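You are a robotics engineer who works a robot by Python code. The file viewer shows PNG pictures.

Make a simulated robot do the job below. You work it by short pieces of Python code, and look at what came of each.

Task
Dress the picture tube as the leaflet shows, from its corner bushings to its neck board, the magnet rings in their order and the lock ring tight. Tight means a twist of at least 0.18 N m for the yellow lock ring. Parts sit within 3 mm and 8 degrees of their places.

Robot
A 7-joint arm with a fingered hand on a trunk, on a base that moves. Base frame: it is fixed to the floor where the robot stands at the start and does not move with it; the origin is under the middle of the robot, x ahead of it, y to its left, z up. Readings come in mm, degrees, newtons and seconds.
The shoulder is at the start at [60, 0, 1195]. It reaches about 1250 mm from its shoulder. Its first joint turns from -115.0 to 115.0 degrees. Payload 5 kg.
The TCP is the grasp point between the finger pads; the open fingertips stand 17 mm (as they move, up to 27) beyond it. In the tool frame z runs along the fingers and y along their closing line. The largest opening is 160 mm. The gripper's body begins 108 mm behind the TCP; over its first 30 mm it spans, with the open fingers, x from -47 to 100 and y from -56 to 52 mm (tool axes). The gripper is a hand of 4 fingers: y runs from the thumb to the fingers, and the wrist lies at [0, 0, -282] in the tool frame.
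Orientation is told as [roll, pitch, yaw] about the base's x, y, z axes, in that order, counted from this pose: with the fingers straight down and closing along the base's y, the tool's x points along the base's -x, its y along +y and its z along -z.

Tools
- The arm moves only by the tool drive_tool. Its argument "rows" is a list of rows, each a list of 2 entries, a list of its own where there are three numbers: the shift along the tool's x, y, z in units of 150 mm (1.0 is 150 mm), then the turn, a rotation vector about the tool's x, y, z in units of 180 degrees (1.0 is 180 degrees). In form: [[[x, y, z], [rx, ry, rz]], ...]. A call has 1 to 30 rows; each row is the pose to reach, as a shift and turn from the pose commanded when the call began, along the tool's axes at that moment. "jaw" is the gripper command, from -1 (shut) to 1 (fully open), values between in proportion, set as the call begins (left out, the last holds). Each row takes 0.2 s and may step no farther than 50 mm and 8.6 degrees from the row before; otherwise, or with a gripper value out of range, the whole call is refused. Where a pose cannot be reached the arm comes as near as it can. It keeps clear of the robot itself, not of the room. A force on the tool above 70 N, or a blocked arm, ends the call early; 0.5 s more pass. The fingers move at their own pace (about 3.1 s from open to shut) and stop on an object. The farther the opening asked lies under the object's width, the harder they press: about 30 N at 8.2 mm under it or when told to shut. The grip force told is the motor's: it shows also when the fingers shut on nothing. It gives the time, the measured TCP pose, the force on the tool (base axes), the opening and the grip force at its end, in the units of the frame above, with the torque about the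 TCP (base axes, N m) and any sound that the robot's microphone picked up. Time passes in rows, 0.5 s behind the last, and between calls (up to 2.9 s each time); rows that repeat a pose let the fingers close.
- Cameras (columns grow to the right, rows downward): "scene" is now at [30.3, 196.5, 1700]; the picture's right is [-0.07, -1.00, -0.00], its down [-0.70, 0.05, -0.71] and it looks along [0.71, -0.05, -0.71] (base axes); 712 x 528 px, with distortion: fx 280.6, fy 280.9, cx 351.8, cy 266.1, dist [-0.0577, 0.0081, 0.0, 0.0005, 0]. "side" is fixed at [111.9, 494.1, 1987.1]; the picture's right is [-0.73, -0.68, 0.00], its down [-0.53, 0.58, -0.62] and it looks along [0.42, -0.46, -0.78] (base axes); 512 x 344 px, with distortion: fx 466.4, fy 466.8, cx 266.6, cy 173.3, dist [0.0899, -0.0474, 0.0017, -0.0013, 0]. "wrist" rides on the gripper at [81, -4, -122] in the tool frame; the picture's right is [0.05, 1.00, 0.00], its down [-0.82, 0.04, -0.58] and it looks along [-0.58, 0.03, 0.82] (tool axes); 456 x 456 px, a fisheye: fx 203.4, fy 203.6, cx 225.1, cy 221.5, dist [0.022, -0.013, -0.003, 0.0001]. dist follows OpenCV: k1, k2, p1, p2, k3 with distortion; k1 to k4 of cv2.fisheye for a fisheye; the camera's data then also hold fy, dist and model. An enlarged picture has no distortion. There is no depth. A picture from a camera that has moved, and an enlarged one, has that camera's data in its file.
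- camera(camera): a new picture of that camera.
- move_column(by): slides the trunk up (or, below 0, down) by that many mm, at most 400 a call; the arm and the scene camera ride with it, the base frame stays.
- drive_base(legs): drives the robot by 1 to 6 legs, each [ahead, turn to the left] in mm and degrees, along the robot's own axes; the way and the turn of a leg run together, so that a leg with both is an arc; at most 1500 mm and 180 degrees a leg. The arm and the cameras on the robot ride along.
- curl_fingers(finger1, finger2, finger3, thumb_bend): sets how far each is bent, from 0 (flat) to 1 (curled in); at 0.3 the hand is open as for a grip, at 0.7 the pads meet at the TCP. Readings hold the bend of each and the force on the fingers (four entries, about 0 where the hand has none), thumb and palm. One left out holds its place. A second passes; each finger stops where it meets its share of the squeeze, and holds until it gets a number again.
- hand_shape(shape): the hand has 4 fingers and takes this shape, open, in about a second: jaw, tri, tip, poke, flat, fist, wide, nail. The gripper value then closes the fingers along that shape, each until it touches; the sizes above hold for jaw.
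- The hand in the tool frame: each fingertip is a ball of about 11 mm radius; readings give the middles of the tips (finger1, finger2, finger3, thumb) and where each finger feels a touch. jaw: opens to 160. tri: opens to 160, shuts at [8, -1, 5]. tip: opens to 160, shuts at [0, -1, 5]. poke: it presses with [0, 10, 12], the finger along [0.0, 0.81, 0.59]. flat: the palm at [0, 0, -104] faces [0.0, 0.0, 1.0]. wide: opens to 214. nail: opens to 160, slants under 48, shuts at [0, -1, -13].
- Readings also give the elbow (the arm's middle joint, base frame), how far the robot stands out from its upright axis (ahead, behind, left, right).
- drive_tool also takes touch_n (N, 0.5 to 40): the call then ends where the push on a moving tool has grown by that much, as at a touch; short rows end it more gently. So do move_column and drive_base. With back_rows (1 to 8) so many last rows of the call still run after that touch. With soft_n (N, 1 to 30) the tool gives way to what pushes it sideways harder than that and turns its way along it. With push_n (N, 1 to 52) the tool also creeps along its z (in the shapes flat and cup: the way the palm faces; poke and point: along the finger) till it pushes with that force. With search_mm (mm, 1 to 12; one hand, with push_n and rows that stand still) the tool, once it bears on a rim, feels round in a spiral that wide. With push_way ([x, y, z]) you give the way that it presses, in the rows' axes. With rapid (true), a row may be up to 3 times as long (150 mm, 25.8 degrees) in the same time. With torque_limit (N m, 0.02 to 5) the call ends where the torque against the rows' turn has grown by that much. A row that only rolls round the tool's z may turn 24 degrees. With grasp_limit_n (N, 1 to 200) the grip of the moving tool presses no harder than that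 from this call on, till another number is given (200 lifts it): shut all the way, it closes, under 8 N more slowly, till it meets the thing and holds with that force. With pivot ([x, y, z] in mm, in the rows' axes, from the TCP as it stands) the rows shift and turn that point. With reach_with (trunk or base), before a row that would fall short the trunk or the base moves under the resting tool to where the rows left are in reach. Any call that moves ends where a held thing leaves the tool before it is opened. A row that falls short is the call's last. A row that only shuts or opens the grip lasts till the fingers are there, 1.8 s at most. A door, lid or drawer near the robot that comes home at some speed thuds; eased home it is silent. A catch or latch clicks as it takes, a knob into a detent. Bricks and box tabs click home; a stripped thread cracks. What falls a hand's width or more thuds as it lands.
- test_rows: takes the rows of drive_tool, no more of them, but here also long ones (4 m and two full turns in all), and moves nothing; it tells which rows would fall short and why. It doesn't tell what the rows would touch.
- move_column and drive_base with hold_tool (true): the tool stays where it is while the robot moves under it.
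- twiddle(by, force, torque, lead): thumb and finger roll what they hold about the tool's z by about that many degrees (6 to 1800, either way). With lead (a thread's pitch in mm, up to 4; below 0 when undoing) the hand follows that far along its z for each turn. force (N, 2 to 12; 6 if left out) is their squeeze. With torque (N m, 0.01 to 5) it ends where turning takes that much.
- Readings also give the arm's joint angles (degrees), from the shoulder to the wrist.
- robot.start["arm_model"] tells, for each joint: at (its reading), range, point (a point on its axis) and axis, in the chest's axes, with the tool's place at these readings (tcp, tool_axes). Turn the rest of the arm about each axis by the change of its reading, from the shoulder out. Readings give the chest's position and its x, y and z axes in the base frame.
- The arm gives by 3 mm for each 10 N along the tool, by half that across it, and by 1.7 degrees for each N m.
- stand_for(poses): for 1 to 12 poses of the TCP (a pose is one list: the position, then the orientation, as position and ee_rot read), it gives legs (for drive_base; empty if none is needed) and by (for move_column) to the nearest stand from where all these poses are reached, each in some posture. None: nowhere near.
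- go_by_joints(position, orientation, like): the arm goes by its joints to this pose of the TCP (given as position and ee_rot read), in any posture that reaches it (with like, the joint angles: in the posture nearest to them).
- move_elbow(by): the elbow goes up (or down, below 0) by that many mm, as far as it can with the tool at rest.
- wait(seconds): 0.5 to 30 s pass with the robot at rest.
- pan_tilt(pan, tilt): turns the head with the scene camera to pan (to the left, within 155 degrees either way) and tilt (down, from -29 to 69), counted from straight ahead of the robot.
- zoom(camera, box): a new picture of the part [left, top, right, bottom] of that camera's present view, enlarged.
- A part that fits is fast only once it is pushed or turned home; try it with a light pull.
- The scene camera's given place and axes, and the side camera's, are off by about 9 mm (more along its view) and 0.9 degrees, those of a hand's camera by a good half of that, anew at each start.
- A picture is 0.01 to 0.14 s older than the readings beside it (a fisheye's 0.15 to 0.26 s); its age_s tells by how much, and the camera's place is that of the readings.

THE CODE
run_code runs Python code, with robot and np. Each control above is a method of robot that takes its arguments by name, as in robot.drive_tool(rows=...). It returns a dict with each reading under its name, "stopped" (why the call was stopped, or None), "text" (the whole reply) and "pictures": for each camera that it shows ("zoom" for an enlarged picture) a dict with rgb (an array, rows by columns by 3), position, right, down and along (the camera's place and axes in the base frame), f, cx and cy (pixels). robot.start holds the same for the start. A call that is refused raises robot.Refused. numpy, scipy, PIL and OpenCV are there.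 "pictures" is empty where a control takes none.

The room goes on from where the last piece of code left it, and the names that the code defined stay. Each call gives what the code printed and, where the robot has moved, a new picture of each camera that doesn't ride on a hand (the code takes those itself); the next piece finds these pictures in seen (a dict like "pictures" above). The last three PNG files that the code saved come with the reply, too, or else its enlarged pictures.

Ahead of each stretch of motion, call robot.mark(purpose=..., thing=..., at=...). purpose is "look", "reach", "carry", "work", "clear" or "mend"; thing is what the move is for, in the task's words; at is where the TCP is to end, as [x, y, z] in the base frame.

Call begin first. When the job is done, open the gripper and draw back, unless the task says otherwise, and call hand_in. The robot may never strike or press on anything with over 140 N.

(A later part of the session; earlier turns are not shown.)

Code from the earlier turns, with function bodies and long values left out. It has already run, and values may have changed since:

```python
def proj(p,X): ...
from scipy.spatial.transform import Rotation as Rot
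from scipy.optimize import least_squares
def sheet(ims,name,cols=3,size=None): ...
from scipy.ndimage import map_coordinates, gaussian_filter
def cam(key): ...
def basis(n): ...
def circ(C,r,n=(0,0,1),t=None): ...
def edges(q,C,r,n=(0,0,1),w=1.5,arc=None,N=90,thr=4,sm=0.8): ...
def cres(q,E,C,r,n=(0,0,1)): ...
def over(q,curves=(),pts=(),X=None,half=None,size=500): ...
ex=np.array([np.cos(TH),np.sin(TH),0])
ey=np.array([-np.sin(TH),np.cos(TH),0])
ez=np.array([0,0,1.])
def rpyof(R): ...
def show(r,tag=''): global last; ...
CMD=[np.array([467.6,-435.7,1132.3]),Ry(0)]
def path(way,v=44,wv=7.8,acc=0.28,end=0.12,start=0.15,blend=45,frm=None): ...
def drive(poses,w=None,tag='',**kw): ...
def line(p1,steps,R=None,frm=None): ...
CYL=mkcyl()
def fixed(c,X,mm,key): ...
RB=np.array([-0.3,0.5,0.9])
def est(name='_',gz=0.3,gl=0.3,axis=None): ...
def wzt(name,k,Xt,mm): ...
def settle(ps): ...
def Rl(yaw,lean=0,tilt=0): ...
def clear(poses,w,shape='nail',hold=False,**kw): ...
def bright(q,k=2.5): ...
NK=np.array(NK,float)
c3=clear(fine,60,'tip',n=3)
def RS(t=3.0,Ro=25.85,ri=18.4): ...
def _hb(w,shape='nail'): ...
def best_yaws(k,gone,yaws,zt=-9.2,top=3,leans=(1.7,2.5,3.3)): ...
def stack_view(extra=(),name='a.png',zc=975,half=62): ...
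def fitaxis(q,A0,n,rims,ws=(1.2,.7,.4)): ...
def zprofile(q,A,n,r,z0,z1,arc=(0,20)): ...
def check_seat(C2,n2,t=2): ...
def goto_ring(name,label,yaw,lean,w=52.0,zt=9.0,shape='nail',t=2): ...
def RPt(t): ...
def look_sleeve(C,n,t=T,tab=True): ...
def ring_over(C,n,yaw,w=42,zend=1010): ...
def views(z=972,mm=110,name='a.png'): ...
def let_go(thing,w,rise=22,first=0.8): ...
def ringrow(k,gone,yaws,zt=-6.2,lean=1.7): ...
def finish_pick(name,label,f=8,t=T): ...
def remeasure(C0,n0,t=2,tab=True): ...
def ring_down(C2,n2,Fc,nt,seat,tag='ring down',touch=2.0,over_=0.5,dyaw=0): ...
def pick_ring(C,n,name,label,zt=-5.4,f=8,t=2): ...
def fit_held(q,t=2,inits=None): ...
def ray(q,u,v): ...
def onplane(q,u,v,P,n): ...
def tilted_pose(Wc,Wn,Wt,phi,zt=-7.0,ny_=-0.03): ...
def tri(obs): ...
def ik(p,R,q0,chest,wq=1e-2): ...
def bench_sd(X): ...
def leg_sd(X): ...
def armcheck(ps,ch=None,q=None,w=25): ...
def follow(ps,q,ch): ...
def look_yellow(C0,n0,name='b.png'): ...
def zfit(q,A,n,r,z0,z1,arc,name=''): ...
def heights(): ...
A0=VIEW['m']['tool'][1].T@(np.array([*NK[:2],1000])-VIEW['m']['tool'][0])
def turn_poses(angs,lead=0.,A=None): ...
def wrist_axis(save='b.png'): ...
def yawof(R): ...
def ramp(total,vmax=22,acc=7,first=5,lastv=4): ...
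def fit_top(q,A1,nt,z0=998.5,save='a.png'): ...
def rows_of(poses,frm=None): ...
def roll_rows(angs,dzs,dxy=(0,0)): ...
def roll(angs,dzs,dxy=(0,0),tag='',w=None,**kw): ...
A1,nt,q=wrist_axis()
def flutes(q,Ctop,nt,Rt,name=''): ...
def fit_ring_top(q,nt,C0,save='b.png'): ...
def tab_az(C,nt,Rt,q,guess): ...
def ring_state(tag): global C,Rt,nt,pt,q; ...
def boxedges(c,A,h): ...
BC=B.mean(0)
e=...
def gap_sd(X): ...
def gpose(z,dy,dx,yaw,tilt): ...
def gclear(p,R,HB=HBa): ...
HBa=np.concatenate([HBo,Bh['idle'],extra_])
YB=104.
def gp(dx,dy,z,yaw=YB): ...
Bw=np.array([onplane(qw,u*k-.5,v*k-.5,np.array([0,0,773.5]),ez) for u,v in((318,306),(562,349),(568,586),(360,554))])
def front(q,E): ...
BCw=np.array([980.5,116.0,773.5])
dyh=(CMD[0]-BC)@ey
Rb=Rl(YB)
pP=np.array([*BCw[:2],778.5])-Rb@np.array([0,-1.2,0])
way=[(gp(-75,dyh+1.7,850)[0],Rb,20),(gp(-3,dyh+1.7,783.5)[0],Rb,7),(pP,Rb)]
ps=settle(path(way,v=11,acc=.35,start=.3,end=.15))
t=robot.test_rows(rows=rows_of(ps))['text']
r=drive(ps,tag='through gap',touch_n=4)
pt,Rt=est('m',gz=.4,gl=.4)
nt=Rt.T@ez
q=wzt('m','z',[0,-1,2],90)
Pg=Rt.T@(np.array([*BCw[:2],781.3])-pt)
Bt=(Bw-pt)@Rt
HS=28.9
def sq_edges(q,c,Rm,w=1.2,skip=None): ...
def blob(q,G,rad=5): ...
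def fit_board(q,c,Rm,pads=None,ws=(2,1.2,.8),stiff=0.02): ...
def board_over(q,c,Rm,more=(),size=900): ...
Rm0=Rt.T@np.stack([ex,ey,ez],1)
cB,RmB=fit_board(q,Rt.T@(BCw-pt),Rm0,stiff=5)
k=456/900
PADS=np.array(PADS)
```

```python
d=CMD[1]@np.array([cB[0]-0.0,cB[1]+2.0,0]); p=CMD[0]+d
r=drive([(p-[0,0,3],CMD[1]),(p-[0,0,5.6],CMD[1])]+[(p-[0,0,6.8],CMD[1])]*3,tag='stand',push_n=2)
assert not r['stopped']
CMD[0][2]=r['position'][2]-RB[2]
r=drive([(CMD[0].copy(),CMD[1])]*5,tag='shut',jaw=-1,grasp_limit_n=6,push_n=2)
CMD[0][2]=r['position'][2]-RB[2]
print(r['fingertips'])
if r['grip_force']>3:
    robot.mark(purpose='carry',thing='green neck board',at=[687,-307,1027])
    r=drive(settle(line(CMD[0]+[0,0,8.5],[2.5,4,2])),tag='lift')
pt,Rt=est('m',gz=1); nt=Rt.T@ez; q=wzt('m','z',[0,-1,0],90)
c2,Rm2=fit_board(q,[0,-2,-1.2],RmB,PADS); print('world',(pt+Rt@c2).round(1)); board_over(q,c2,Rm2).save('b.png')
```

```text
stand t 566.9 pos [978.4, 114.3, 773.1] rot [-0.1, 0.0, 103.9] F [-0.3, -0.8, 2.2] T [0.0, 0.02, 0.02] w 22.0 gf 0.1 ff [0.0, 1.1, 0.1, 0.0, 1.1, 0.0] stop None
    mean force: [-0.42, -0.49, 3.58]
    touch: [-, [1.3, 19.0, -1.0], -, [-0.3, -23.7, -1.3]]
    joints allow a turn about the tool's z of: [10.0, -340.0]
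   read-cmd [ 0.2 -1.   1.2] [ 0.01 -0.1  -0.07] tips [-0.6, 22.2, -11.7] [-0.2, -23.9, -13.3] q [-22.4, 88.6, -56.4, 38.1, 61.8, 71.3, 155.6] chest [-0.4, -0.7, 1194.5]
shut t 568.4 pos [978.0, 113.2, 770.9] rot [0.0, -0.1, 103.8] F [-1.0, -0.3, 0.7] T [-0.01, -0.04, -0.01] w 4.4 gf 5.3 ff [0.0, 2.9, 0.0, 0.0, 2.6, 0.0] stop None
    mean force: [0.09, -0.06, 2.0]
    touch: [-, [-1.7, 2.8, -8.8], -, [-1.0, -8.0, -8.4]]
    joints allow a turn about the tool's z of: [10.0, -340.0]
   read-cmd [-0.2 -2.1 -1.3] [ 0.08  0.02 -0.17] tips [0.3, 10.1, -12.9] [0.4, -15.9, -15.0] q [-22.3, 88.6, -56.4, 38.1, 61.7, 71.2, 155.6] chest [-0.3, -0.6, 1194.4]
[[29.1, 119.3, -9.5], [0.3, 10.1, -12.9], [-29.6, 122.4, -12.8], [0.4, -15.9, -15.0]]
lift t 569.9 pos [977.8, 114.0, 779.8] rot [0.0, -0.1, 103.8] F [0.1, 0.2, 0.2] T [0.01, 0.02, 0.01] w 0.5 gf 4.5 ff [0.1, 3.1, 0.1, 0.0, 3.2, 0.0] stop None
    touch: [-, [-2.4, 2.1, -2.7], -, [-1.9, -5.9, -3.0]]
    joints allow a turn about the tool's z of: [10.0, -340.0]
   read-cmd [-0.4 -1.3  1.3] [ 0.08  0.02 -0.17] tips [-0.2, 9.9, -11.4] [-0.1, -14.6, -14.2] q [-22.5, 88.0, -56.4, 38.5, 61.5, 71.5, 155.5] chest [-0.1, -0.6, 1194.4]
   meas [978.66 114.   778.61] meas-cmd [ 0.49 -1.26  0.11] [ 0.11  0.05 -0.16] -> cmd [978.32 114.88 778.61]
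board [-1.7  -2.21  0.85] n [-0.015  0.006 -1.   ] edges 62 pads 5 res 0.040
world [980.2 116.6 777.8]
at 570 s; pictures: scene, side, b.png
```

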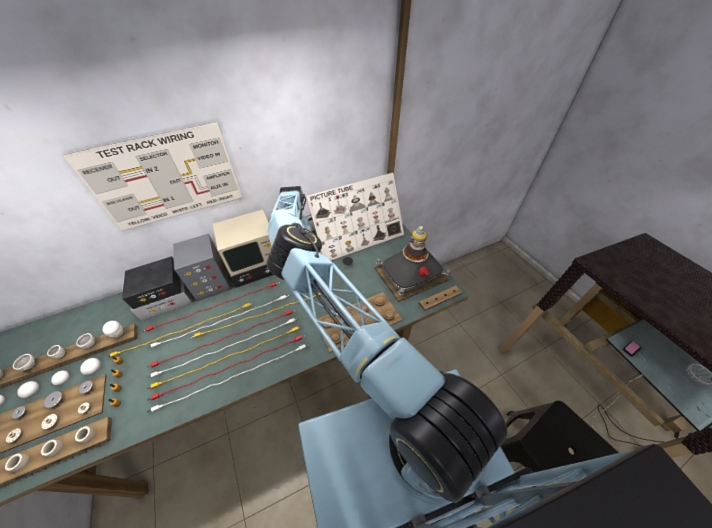

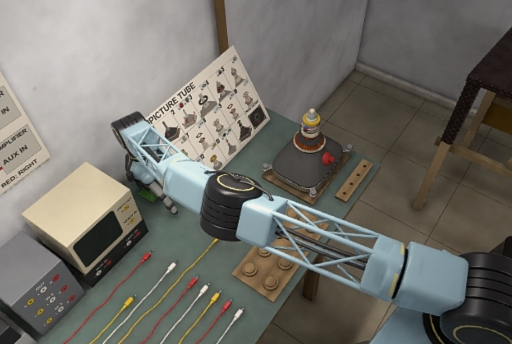

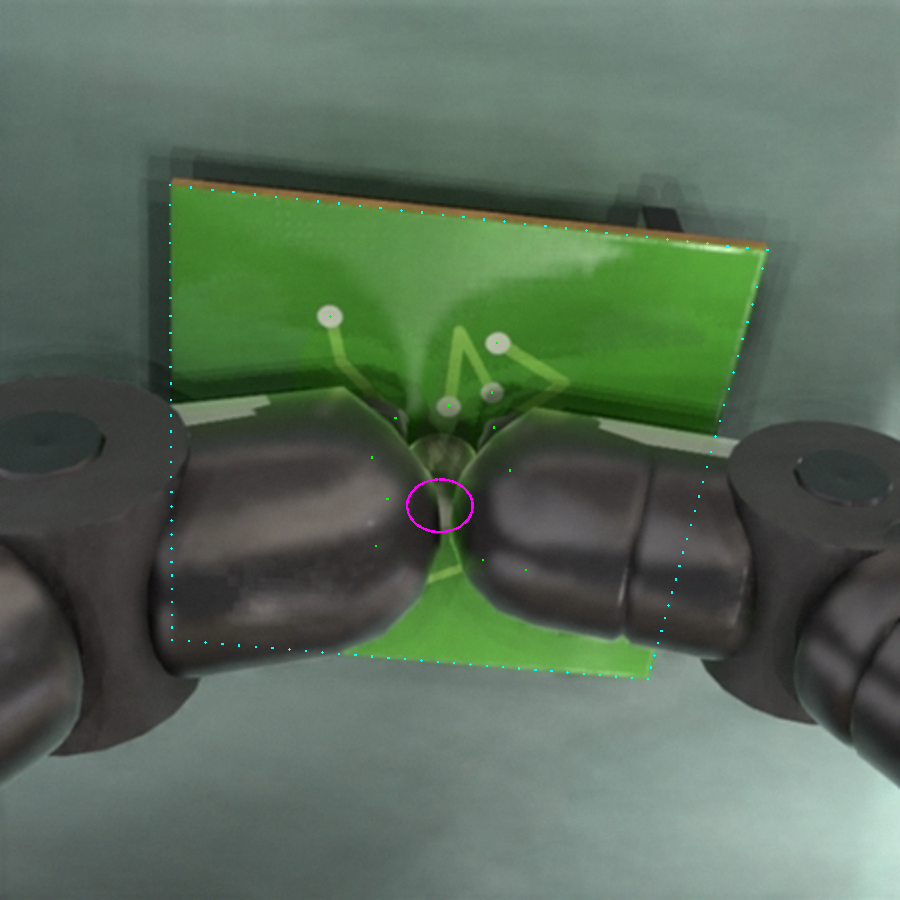

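```python
ca,Ra_=c2.copy(),Rm2.copy()
pm=(pt+np.array(last['position'])-RB)/2; dy_now=(pm-BC)@ey; print(dy_now)
pS=CMD[0]+ey*(41.3-dy_now)+ez*3-ex*1
ps=settle(path([(pS,CMD[1])],v=10,acc=.35,start=.3,end=.2)); print([round(gclear(p,R,HBa),1) for p,R in ps])
r=drive(ps,tag='to middle',touch_n=4)
pt,Rt=est('m',gz=.5,gl=.5); nt=Rt.T@ez; q=wzt('m','z',[0,-1,0],90); print('dy',((pt+np.array(last['position'])-RB)/2-BC)@ey)
c2,Rm2=fit_board(q,ca,Ra_,PADS); print('change',(c2-ca).round(2),np.degrees(Rot.from_matrix(Rm2@Ra_.T).as_rotvec()).round(1)); board_over(q,c2,Rm2).save('b.png')
```

```text
-0.35054983590703004
[np.float64(13.1), np.float64(13.0), np.float64(13.2), np.float64(13.6), np.float64(12.0), np.float64(7.0), np.float64(5.4), np.float64(5.2), np.float64(5.2)]
to middle t 572.4 pos [972.8, 155.5, 782.8] rot [0.0, -0.1, 103.8] F [0.8, -0.3, -0.7] T [0.0, 0.01, 0.01] w 0.1 gf 6.5 ff [0.0, 4.8, 0.0, 0.0, 4.9, 0.1] stop None
    touch: [-, [-2.1, 1.9, -3.2], -, [-1.9, -5.8, -3.5]]
    joints allow a turn about the tool's z of: [10.0, -340.0]
   read-cmd [ 1.1 -0.5  1.2] [ 0.06  0.01 -0.14] tips [-0.2, 9.9, -11.4] [-0.1, -14.6, -14.2] q [-25.2, 87.5, -55.7, 39.0, 60.7, 71.4, 158.0] chest [-0.0, -0.7, 1194.4]
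   meas [972.73 155.35 781.73] meas-cmd [ 0.99 -0.67  0.12] [ 0.03  0.03 -0.06] -> cmd [972.24 155.68 781.67]
dy 41.30408840543638
board [-1.64 -2.2   0.77] n [-0.017  0.001 -1.   ] edges 62 pads 5 res 0.030
change [ 0.06  0.   -0.09] [-0.3  0.1  0.2]
at 572 s; pictures: scene, side, b.png
```

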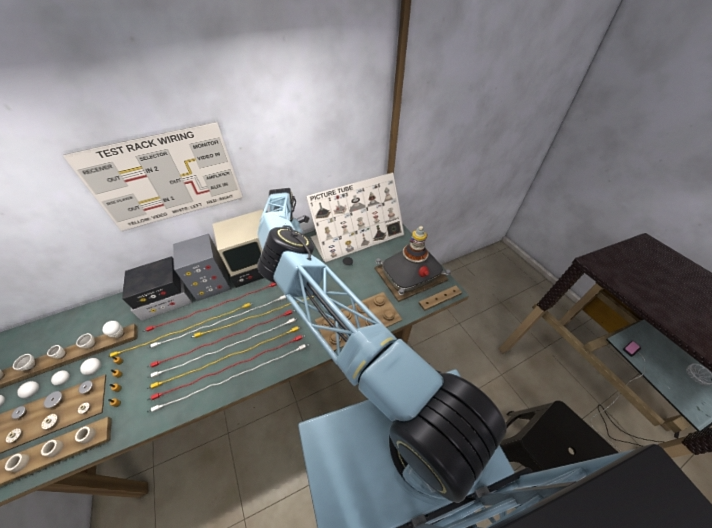

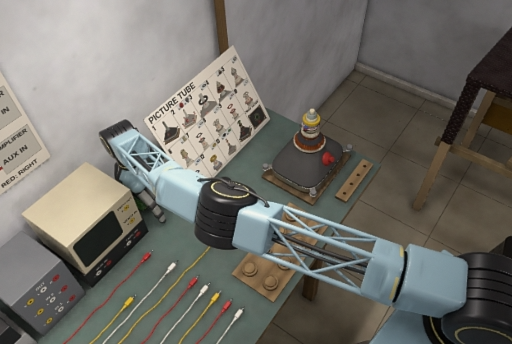

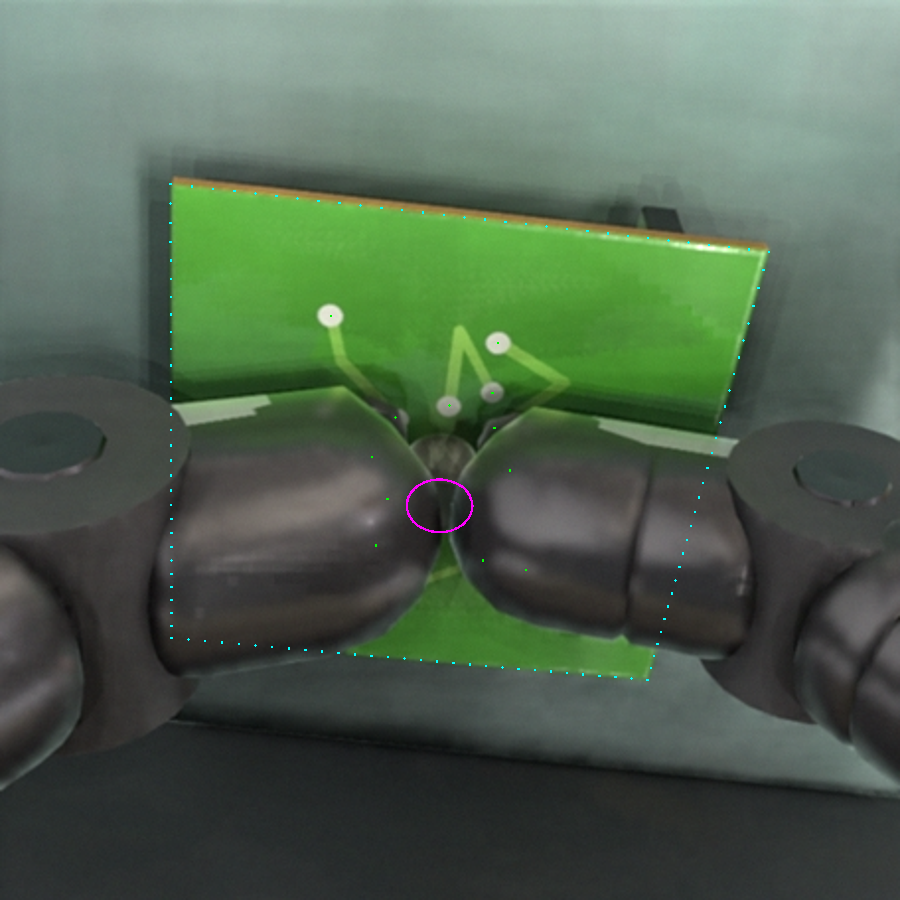

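```python
CYL.pop('board',None)
Rtar=np.stack([ex,ey,ez],1); Rk=Rtar@Rm2.T; print(rpyof(Rk).round(2))
pK=np.array([*NK[:2],1047.5])-Rk@c2
p0=CMD[0].copy(); e1=p0-ex*70+ez*66
ps1=path([(e1,CMD[1])],v=11,acc=.4,start=.35,end=1.0)
way=[(e1-ex*55+ez*55,None,60),(np.array([765,-60,1050.]),None,90),(pK+[14,62,26],Rk,40),(pK+[0,0,20],Rk,12),(pK,Rk)]
ps2=path(way,v=38,acc=.22,start=.3,end=.08,frm=(e1,CMD[1])); ps=settle(ps1+ps2); print(len(ps))
held=[[*(c2+Rm2@[x,y,z]),2] for x in np.linspace(-27,27,5) for y in np.linspace(-27,27,5) for z in(-2,-8)]+[[*x,1] for x in circ(c2-Rm2[:,2]*13.5,12,Rm2[:,2])[::10]]
fine=path([(e1,None,1)]+way,v=6,wv=2); print(clear(fine[3:],2,'nail',held=held,n=6)); gc=[round(float(gclear(p,R,HBa)),1) for p,R in ps]; print(gc)
q1,qs=follow(ps,np.array(last['joint angles'],float),np.array(last['chest position'])); print(qs[::4].round())
t=robot.test_rows(rows=rows_of(ps[:30]))['text']; assert t.startswith('every row') and len(ps)<=30 and min(gc)>4.5,t
r=drive(ps,tag='board over spigot')
pt,Rt=est('m',gz=.4,gl=.4); nt=Rt.T@ez; q=wzt('m','z',[0,-1,10],120)
c3,Rm3=fit_board(q,c2,Rm2,PADS); print('change',(c3-c2).round(2),np.degrees(Rot.from_matrix(Rm3@Rm2.T).as_rotvec()).round(1))
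A0=Rt.T@(np.array([*NK[:2],1000])-pt); AY=[(25.6,994.3,(0,60)),(28.1,945.6,(0,60)),(28.1,937.2,(0,50)),(18.55,994.3,(0,50))]
A1,e=fitaxis(q,A0,nt,AY,ws=(1.5,1,.6,.4))
for nm_,Y in (('pose',A0),('picture',A1)): k=(c3-Y)@nt; print(nm_,'offset',(Y+nt*k-c3).round(2),'plate z',round(1000+k,1),e)
board_over(q,c3,Rm3,[circ(A1+nt*(z-1000),r_,nt) for r_,z,_ in AY]).save('b.png'); views(1025,90)
```

```text
[  0.05  -0.99 102.28]
32
[(1.3, 'wrist', 'monitor', 0), (7.4, 'held', 'spigot', 118), (11.3, 'cam', 'leaflet', 3), (12.2, 'palm', 'monitor', 0), (15.3, 'idle', 'table', 0), (16.8, 'held', 'table', 0)]
[5.6, 5.6, 5.6, 5.6, 5.6, 5.6, 5.6, 5.6, 6.6, 6.6, 6.6, 14.8, 27.7, 54.9, 90.7, 104.4, 120.5, 143.3, 167.0, 189.4, 210.3, 229.3, 246.6, 263.6, 280.2, 293.2, 300.6, 301.9, 296.6, 295.3, 295.2, 295.1]
[[-26.  87. -56.  40.  61.  71. 158.   0.]
 [-30.  82. -56.  52.  61.  69. 152.   0.]
 [-34.  77. -56.  62.  61.  67. 148.   0.]
 [-39.  71. -57.  75.  60.  66. 143.   0.]
 [-39.  60. -62.  88.  57.  67. 132.   0.]
 [-34.  53. -66.  95.  53.  69. 122.   0.]
 [-23.  51. -67.  96.  50.  69. 110.   0.]
 [-14.  53. -65.  95.  51.  69. 104.   0.]]
Traceback (most recent call last):
  File "code260", line 11, in <module>
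    t=robot.test_rows(rows=rows_of(ps[:30]))['text']; assert t.startswith('every row') and len(ps)<=30 and min(gc)>4.5,t
                                                             ^^^^^^^^^^^^^^^^^^^^^^^^^^^^^^^^^^^^^^^^^^^^^^^^^^^^^^^^^
AssertionError: every row is in reach
fingertips at the last pose, as now bent (base frame): [[596.0, -358.0, 1045.0], [675.0, -310.0, 1062.0], [584.0, -299.0, 1046.0], [698.0, -305.0, 1064.0]]
at 572 s; pictures: scene, side
```

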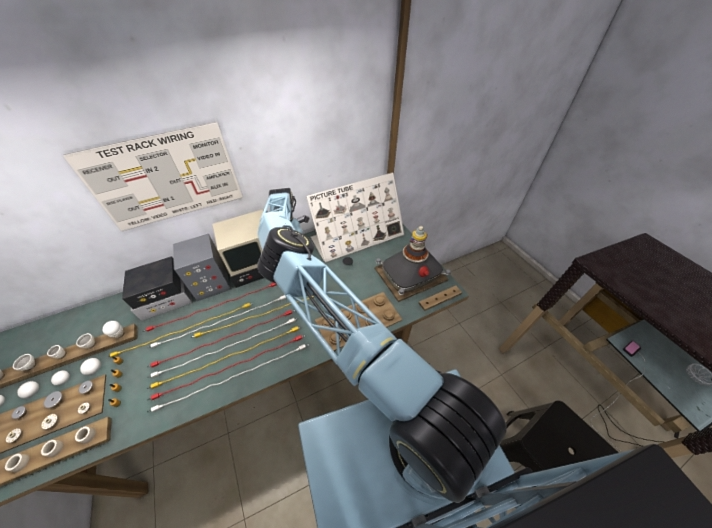

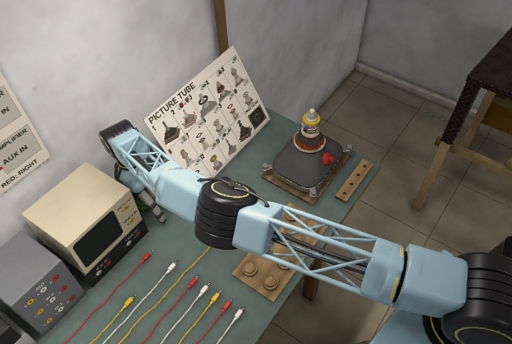

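```python
ps1=path([(e1,CMD[1])],v=13,acc=.35,start=.3,end=1.0); ps2=path(way,v=42,acc=.23,start=.33,end=.09,frm=(e1,CMD[1])); ps=settle(ps1+ps2); print(len(ps))
gc=[round(float(gclear(p,R,HBa)),1) for p,R in ps]
t=robot.test_rows(rows=rows_of(ps[:30]))['text']; assert t.startswith('every row') and len(ps)<=30 and min(gc)>4.5,t
r=drive(ps,tag='board over spigot')
pt,Rt=est('m',gz=.4,gl=.4); nt=Rt.T@ez; q=wzt('m','z',[0,-1,10],120)
c3,Rm3=fit_board(q,c2,Rm2,PADS); print('change',(c3-c2).round(2),np.degrees(Rot.from_matrix(Rm3@Rm2.T).as_rotvec()).round(1))
A0=Rt.T@(np.array([*NK[:2],1000])-pt); AY=[(25.6,994.3,(0,60)),(28.1,945.6,(0,60)),(28.1,937.2,(0,50)),(18.55,994.3,(0,50))]
A1,e=fitaxis(q,A0,nt,AY,ws=(1.5,1,.6,.4))
for nm_,Y in (('pose',A0),('picture',A1)): k=(c3-Y)@nt; print(nm_,'offset',(Y+nt*k-c3).round(2),'plate z',round(1000+k,1),e)
board_over(q,c3,Rm3,[circ(A1+nt*(z-1000),r_,nt) for r_,z,_ in AY]).save('b.png'); views(1025,90)
```

```text
30
board over spigot t 578.4 pos [682.6, -308.4, 1050.3] rot [0.2, -1.0, 102.1] F [0.3, -0.1, -0.8] T [0.01, 0.02, -0.03] w 0.0 gf 5.8 ff [0.1, 4.7, 0.1, 0.1, 4.8, 0.2] stop None
    touch: [-, [-1.6, 2.3, -2.9], -, [-2.0, -5.8, -3.2]]
    joints allow a turn about the tool's z of: [80.0, -360.0]
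   read-cmd [-2.9  0.5  2.1] [-0.02  0.15 -0.17] tips [-0.2, 9.9, -11.4] [-0.1, -14.6, -14.2] q [-14.8, 52.9, -65.9, 95.2, 51.9, 68.6, 103.6] chest [-0.2, -0.8, 1194.9]
   meas [ 683.51 -309.17 1048.91] meas-cmd [-2.   -0.31  0.68] [-0.1   0.18 -0.2 ] -> cmd [ 684.71 -308.98 1048.51]
board [-2.31 -2.16  2.05] n [-0.004 -0.005 -1.   ] edges 45 pads 1 res 0.044
change [-0.67  0.04  1.29] [-0.3 -0.7  0.2]
pose offset [ 0.76 -1.46 -0.02] plate z 1046.7 0.19058920145302072
picture offset [ 3.91 -2.53 -0.07] plate z 1038.2 0.19058920145302072
at 578 s; pictures: scene, side, b.png, a.png
```

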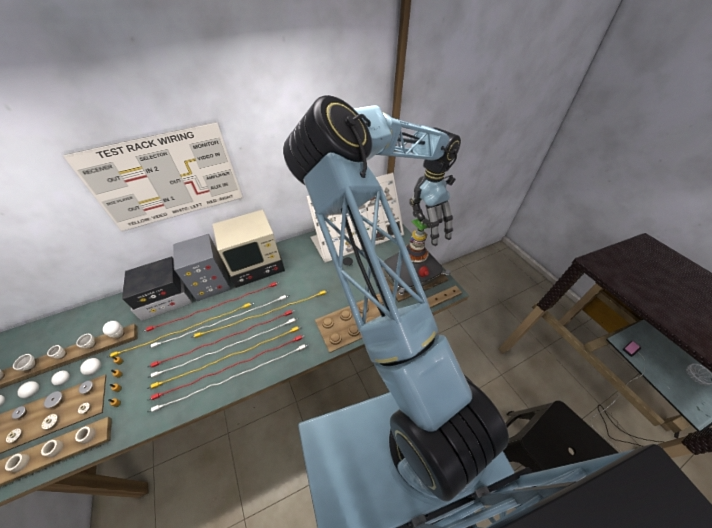

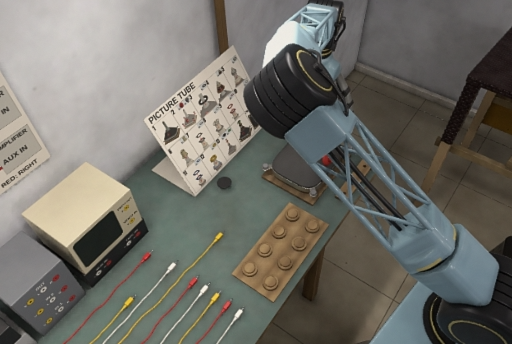

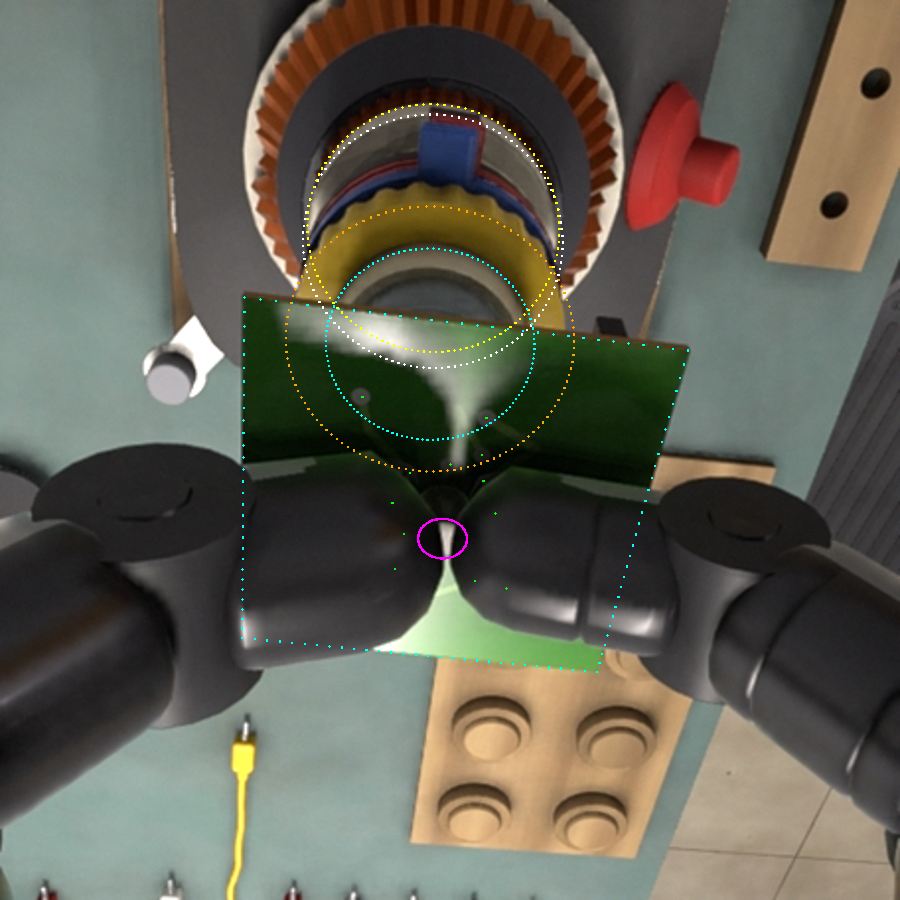

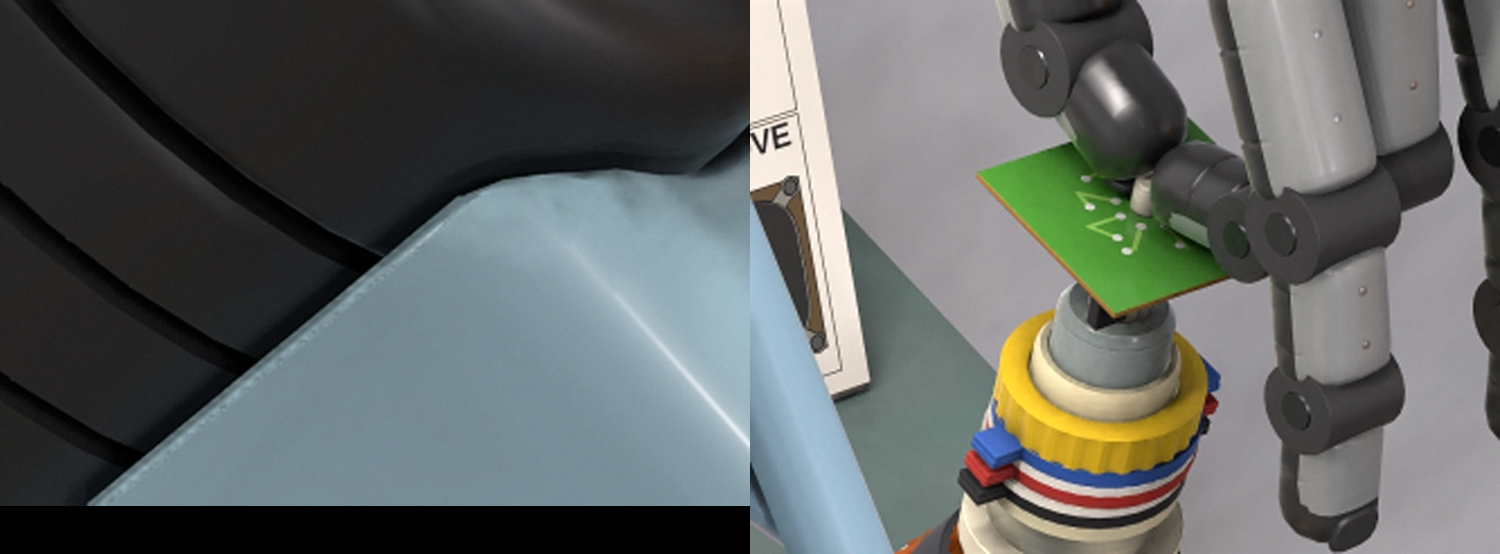

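```python
def axis_xy(q,A0,nt,rims,ws=(1.5,1,.6,.4)):
    A=np.array(A0,float); a,b,_=basis(nt)
    for w in ws:
        Es=[(r,z,edges(q,A+nt*(z-1000),r,nt,w,arc,N=50)) for r,z,arc in rims]
        f=lambda x: np.concatenate([cres(q,E,A+a*x[0]+b*x[1]+nt*(z-1000),r,nt) for r,z,E in Es if len(E)])
        s=least_squares(f,np.zeros(2),loss='cauchy',f_scale=0.2); A=A+a*s.x[0]+b*s.x[1]
    return A,float(np.median(np.abs(s.fun)))
qz=wzt('m','y',[10,-1,45],100)
for nm,rims in dict(yellow=[(25.6,993.2,(0,65)),(18.55,993.2,(0,55))],flange=[(28.1,937.2,(0,60))],both=[(25.6,993.2,(0,65)),(18.55,993.2,(0,55)),(28.1,937.2,(0,60))]).items():
    A,e=axis_xy(qz,A0,nt,rims); print(nm,'axis-pose',(A-A0).round(2),'res %.3f'%e,'offset to c2',(A+nt*((c2-A)@nt)-c2).round(2))
A1=A
im1=over(bright(qz,1.6),[circ(A+nt*(z-1000),r_,nt) for r_,z,_ in rims],size=800); im2=board_over(wzt('m','x',[0,-2,0],80),c2,Rm2,size=800)
# scene camera: board corners and the yellow ring in the same picture
fixed('scene',[*NK[:2],1022],60,'s_bd'); qs_=cam('s_bd')
cS,RmS=fit_board(qs_,np.array([*NK[:2],1048.]),Rtar,PADS,ws=(2.5,1.5,.8),stiff=3)
AS,e=axis_xy(qs_,np.array([*NK[:2],1000.]),ez,[(25.6,994.7,(0,100)),(18.55,994.7,(0,70))]); print('scene axis',AS.round(2),e)
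v=cS-qs_['position']
for z in(1047,1048,1049,1050): X=qs_['position']+v*(z-qs_['position'][2])/v[2]; print(z,'board-axis world',(X-AS)[:2].round(2),'offset in tool',(Rt.T@((AS-X)*[1,1,0])).round(2))
sheet([im1,im2],'b.png'); board_over(qs_,cS,RmS,[circ(AS-ez*5.3,25.6)]).save('a.png')
```

```text
yellow axis-pose [ 0.15 -0.6  -0.01] res 0.099 offset to c2 [ 0.22 -2.01 -0.01]
flange axis-pose [ 1.2  -1.32 -0.02] res 0.053 offset to c2 [ 1.27 -2.73 -0.03]
both axis-pose [ 0.28 -0.49 -0.01] res 0.154 offset to c2 [ 0.35 -1.9  -0.01]
board [ 688.15 -309.06 1045.5 ] n [ 0.003 -0.     1.   ] edges 56 pads 4 res 0.027
scene axis [ 686.99 -306.45 1000.  ] 0.13765623303512928
1047 board-axis world [-0.4  -1.51] offset in tool [-1.39 -0.7   0.02]
1048 board-axis world [-1.44 -0.78] offset in tool [-0.46 -1.57 -0.  ]
1049 board-axis world [-2.47 -0.04] offset in tool [ 0.47 -2.43 -0.02]
1050 board-axis world [-3.51  0.69] offset in tool [ 1.41 -3.29 -0.04]
at 578 s; pictures: b.png, a.png
```

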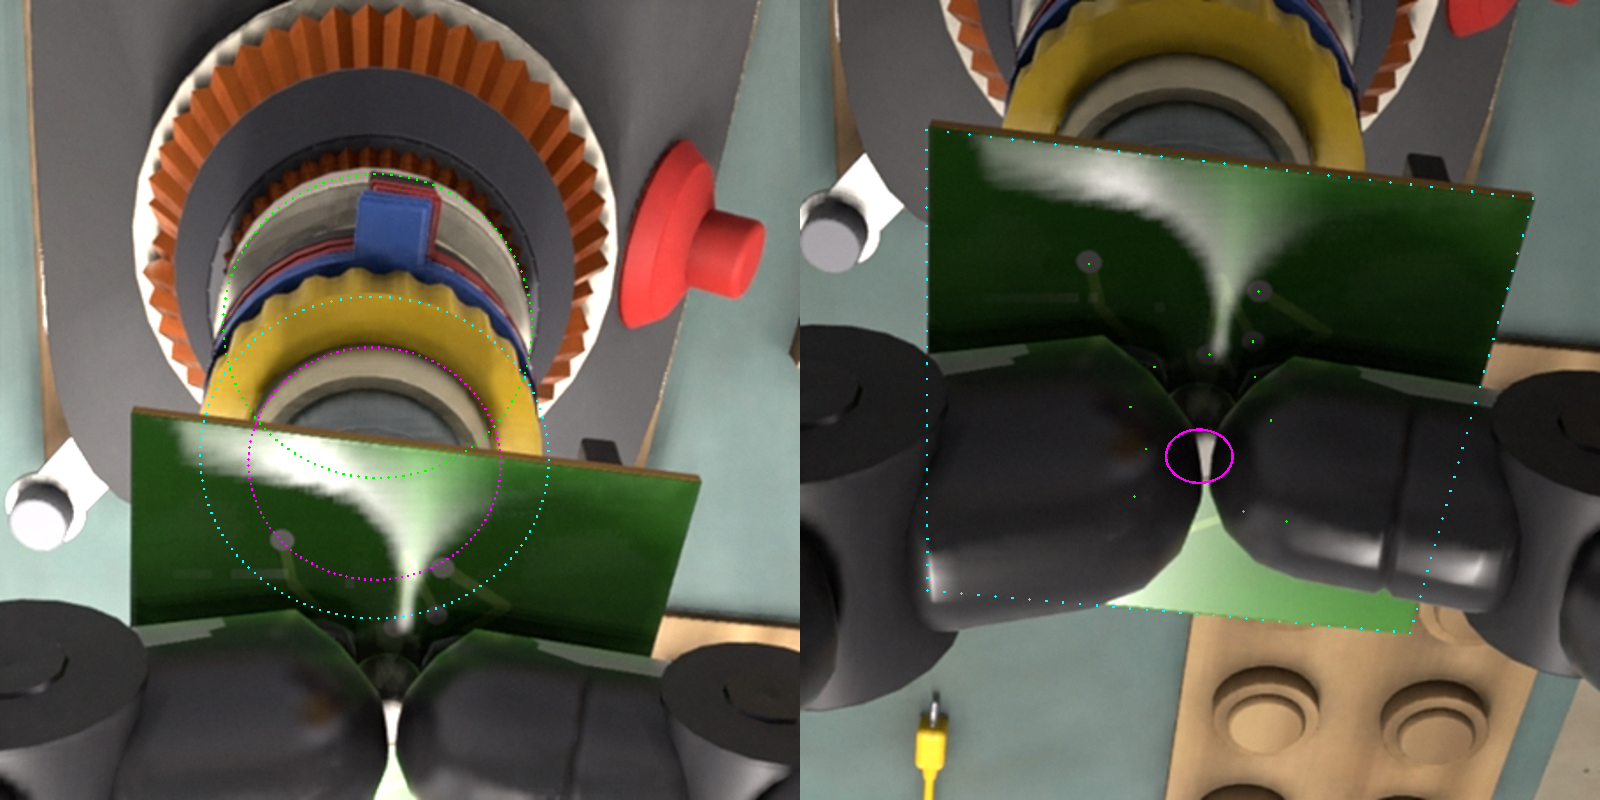

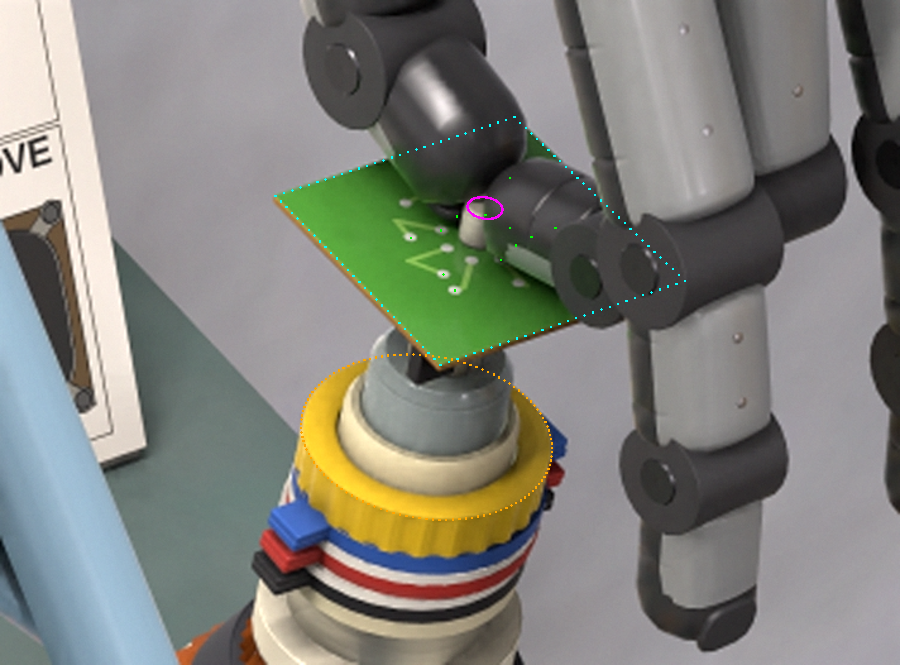

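```python
d=CMD[1]@np.array([0.25,-2.05,0]); d[2]=0; Rk2=Rot.from_euler('z',0.2,degrees=True).as_matrix()@CMD[1]; p0=CMD[0].copy(); zb0=CMD[0][2]
ds=[1.0,3.0,5.0,6.2]+list(np.arange(7.4,21.5,1.3))
r=drive([(p0+d*min(1,(i+1)/2)-ez*x,Rk2) for i,x in enumerate(ds)],tag='board down',touch_n=2.0)
def look_board():
    global pt,Rt,nt,q,c3,Rm3
    pt,Rt=est('m',gz=1 if last['stopped'] else .4); nt=Rt.T@ez; q=wzt('m','z',[0,-1,10],110)
    c3,Rm3=fit_board(q,c2,Rm2,PADS); Wn=Rt@Rm3; print('wrist: plate z %.1f'%(pt+Rt@c3)[2],'az %.1f'%np.degrees(np.arctan2(Wn[1,0],Wn[0,0])),'n',Wn[:,2].round(3))
    fixed('scene',[*NK[:2],1022],60,'s_bd'); qs_=cam('s_bd'); cS,RmS=fit_board(qs_,pt+Rt@c2,Rtar,PADS,ws=(2.5,1.5,.8),stiff=.3)
    v=cS-qs_['position']; h=np.array([v[0],v[1],0]); X=qs_['position']+v*((AS-qs_['position'])@h)/(v@h); print('scene: on the axis the plate is at z %.1f, sideways %.2f'%(X[2],np.linalg.norm((X-AS)[:2])),'az %.1f'%np.degrees(np.arctan2(RmS[1,0],RmS[0,0])))
    sheet([board_over(q,c3,Rm3,size=700),board_over(qs_,cS,RmS,size=950)],'a.png')
look_board(); print('went',zb0-CMD[0][2])
```

```text
board down t 580.8 pos [685.8, -308.6, 1038.7] rot [0.2, -0.9, 102.1] F [-0.2, 0.0, -0.2] T [0.04, -0.04, 0.02] w 0.0 gf 6.2 ff [0.0, 5.3, 0.0, 0.1, 4.8, 0.1] stop stopped in row 9: the force on the tool changed by as much as was asked; the commanded pose now lies on the row's line, as far along as the tool got
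    touch: [-, [-1.9, 2.1, -3.3], -, [-1.8, -5.9, -2.9]]
    joints allow a turn about the tool's z of: [80.0, -360.0]
    stopped in row 9: the force on the tool changed by as much as was asked; the commanded pose now lies on the row's line, as far along as the tool got
   read-cmd [-1.   0.2 10.6] [-0.1   0.09 -0.34] tips [-0.2, 9.9, -11.4] [-0.1, -14.6, -14.2] q [-14.5, 53.5, -65.2, 95.2, 52.4, 67.9, 103.5] chest [-0.2, -0.8, 1194.8]
   meas [ 685.87 -309.43 1038.76] meas-cmd [-0.89 -0.64 10.65] [-0.13  0.11 -0.3 ] -> cmd [ 686.5  -308.99 1038.76]
board [-1.98 -2.21  1.95] n [-0.052  0.012 -0.999] edges 44 pads 1 res 0.044
wrist: plate z 1036.8 az 7.3 n [-0.015  0.034  0.999]
board [ 687.75 -306.51 1038.02] n [-0.014  0.039  0.999] edges 57 pads 4 res 0.023
scene: on the axis the plate is at z 1038.5, sideways 0.39 az 7.2
went 9.745716017129325
at 581 s; pictures: scene, side, a.png
```

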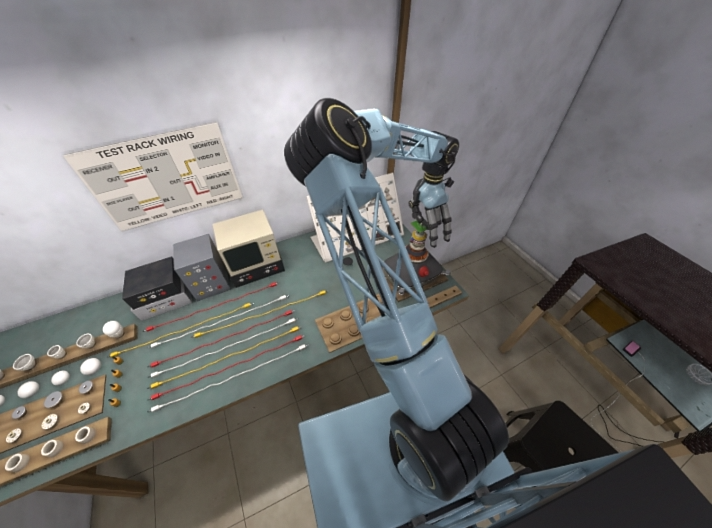

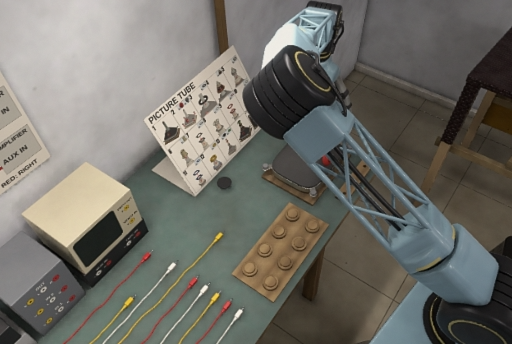

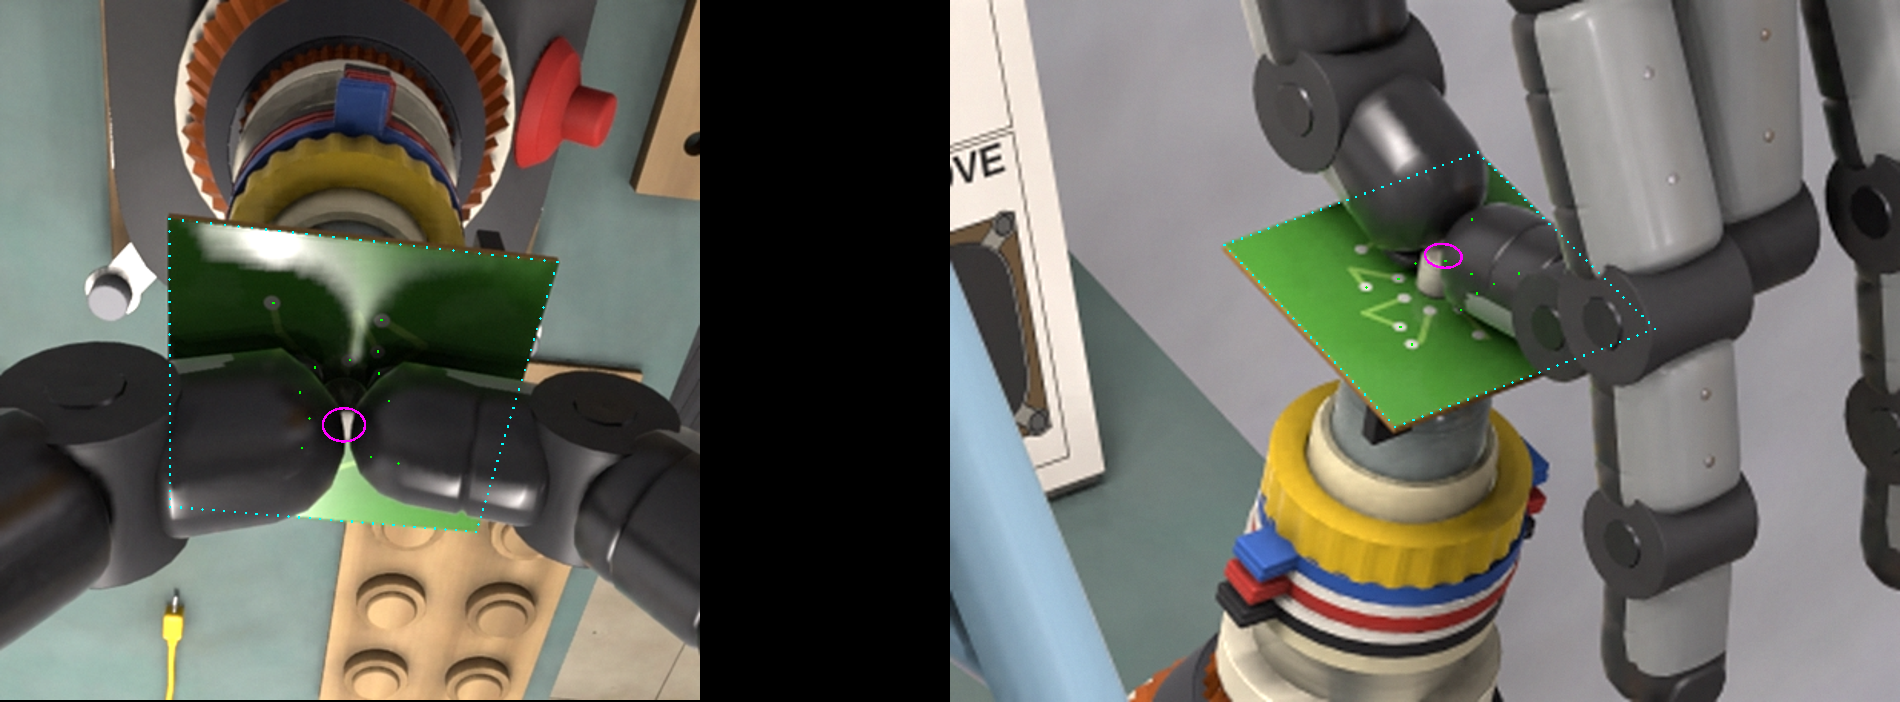

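```python
p=CMD[0]+np.array([0.3,-0.65,0])
robot.mark(purpose='work',thing='green neck board: press it home',at=[687,-309,1027])
r=drive([(p-ez*x,CMD[1]) for x in [0.5,1.5,2.5]+[3.0]*9],tag='press board',push_n=8)
CMD[0][2]=r['position'][2]-RB[2]-0.3*r['ft_force'][2]
cm=CMD[0].copy(); look_board(); CMD[0]=cm
```

```text
press board t 583.4 pos [685.5, -308.5, 1036.5] rot [0.1, -0.9, 102.1] F [0.1, 1.2, 8.2] T [0.04, 0.02, 0.01] w 1.2 gf 6.4 ff [0.1, 8.6, 0.0, 0.0, 8.9, 0.1] stop None
    mean force: [0.02, 0.36, 7.44]
    touch: [-, [-1.8, 2.3, -4.0], -, [-1.9, -6.0, -3.7]]
    joints allow a turn about the tool's z of: [80.0, -360.0]
   read-cmd [-1.3  1.1  0.7] [-0.05 -0.03 -0.28] tips [-0.2, 9.9, -11.4] [-0.1, -14.6, -14.2] q [-14.3, 53.7, -64.8, 95.2, 52.7, 67.6, 103.4] chest [0.3, 0.9, 1195.4]
   meas [ 685.37 -309.43 1034.87] meas-cmd [-1.45  0.04 -0.73] [-0.11 -0.01 -0.34] -> cmd [ 686.36 -309.62 1032.85]
board [-2.22 -2.09  1.45] n [-0.01   0.008 -1.   ] edges 46 pads 1 res 0.045
wrist: plate z 1033.7 az 6.9 n [-0.004 -0.005  1.   ]
board [ 688.53 -307.61 1034.49] n [-0.007 -0.002  1.   ] edges 56 pads 4 res 0.025
scene: on the axis the plate is at z 1036.0, sideways 0.06 az 6.9
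at 583 s; pictures: scene, side, a.png
```

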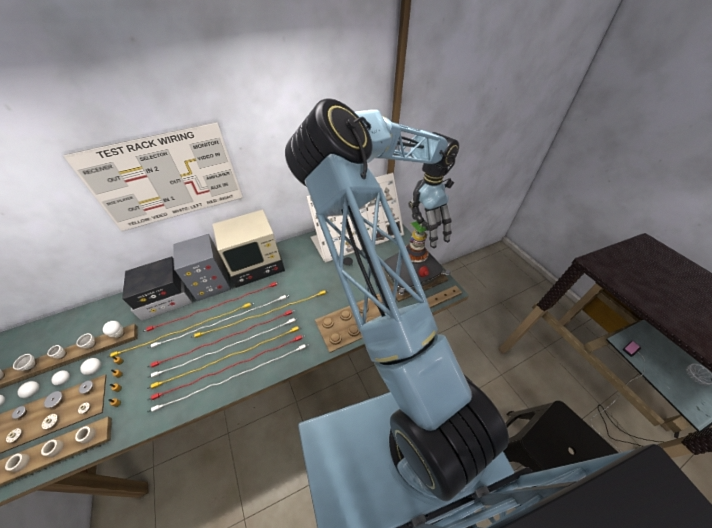

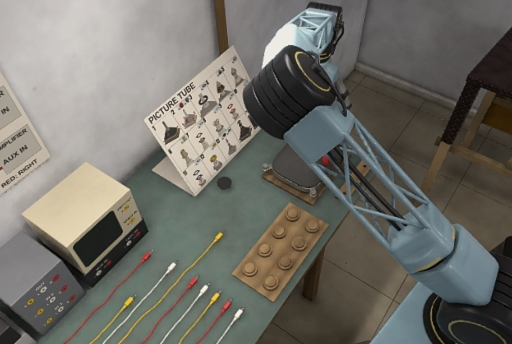

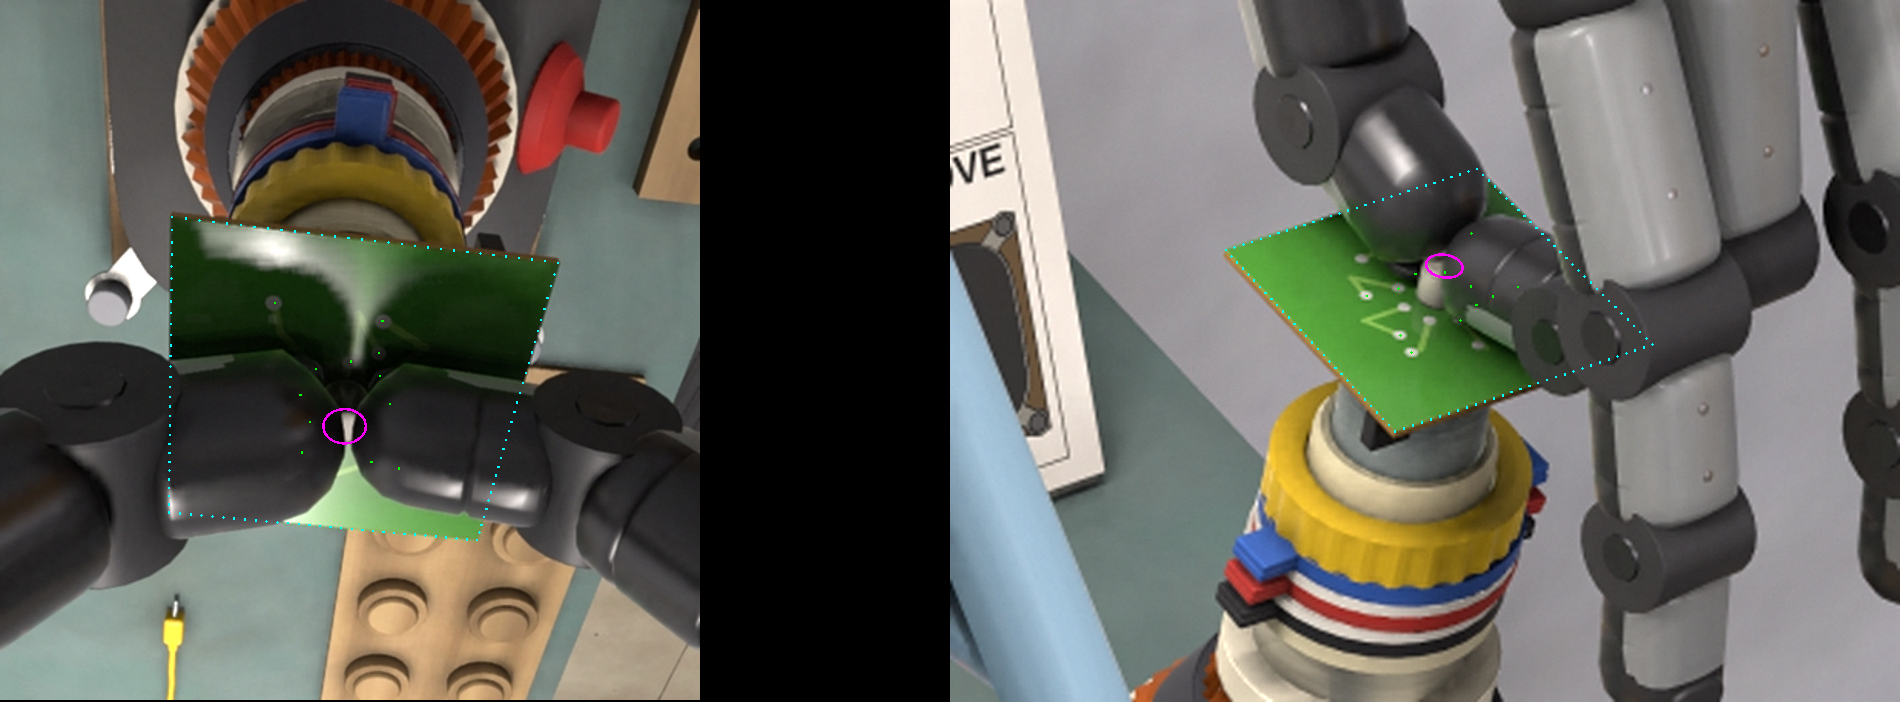

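```python
import inspect
c0=CMD[0].copy(); look_board(); print(CMD[0]-c0); CMD[0]=c0.copy()
print(PADS)
```

```text
meas [ 685.37 -309.43 1034.87] meas-cmd [-1.45  0.04 -0.73] [-0.11 -0.01 -0.34] -> cmd [ 686.36 -309.62 1032.85]
board [-2.22 -2.09  1.44] n [-0.009  0.011 -1.   ] edges 47 pads 1 res 0.053
wrist: plate z 1033.7 az 6.8 n [-0.007 -0.006  1.   ]
board [ 688.33 -307.47 1034.68] n [-0.007 -0.003  1.   ] edges 56 pads 4 res 0.024
scene: on the axis the plate is at z 1036.0, sideways 0.06 az 6.9
[-0.4354  0.0123 -0.291 ]
[[ 12.978  -16.6931   0.    ]
 [  5.3603  -5.423    0.    ]
 [ -0.1227  -7.5895   0.    ]
 [ -4.3654  -9.7065   0.    ]
 [ -4.107  -15.6222   0.    ]
 [ -5.1864  -5.4058   0.    ]
 [ -7.6605  -0.0953   0.    ]
 [  7.424   -0.0485   0.    ]
 [  5.2519   5.2734   0.    ]
 [  5.9517  11.9873   0.    ]
 [ -6.3962  12.6606   0.    ]
 [-11.4618  13.5202   0.    ]]
at 583 s; pictures: a.png
```

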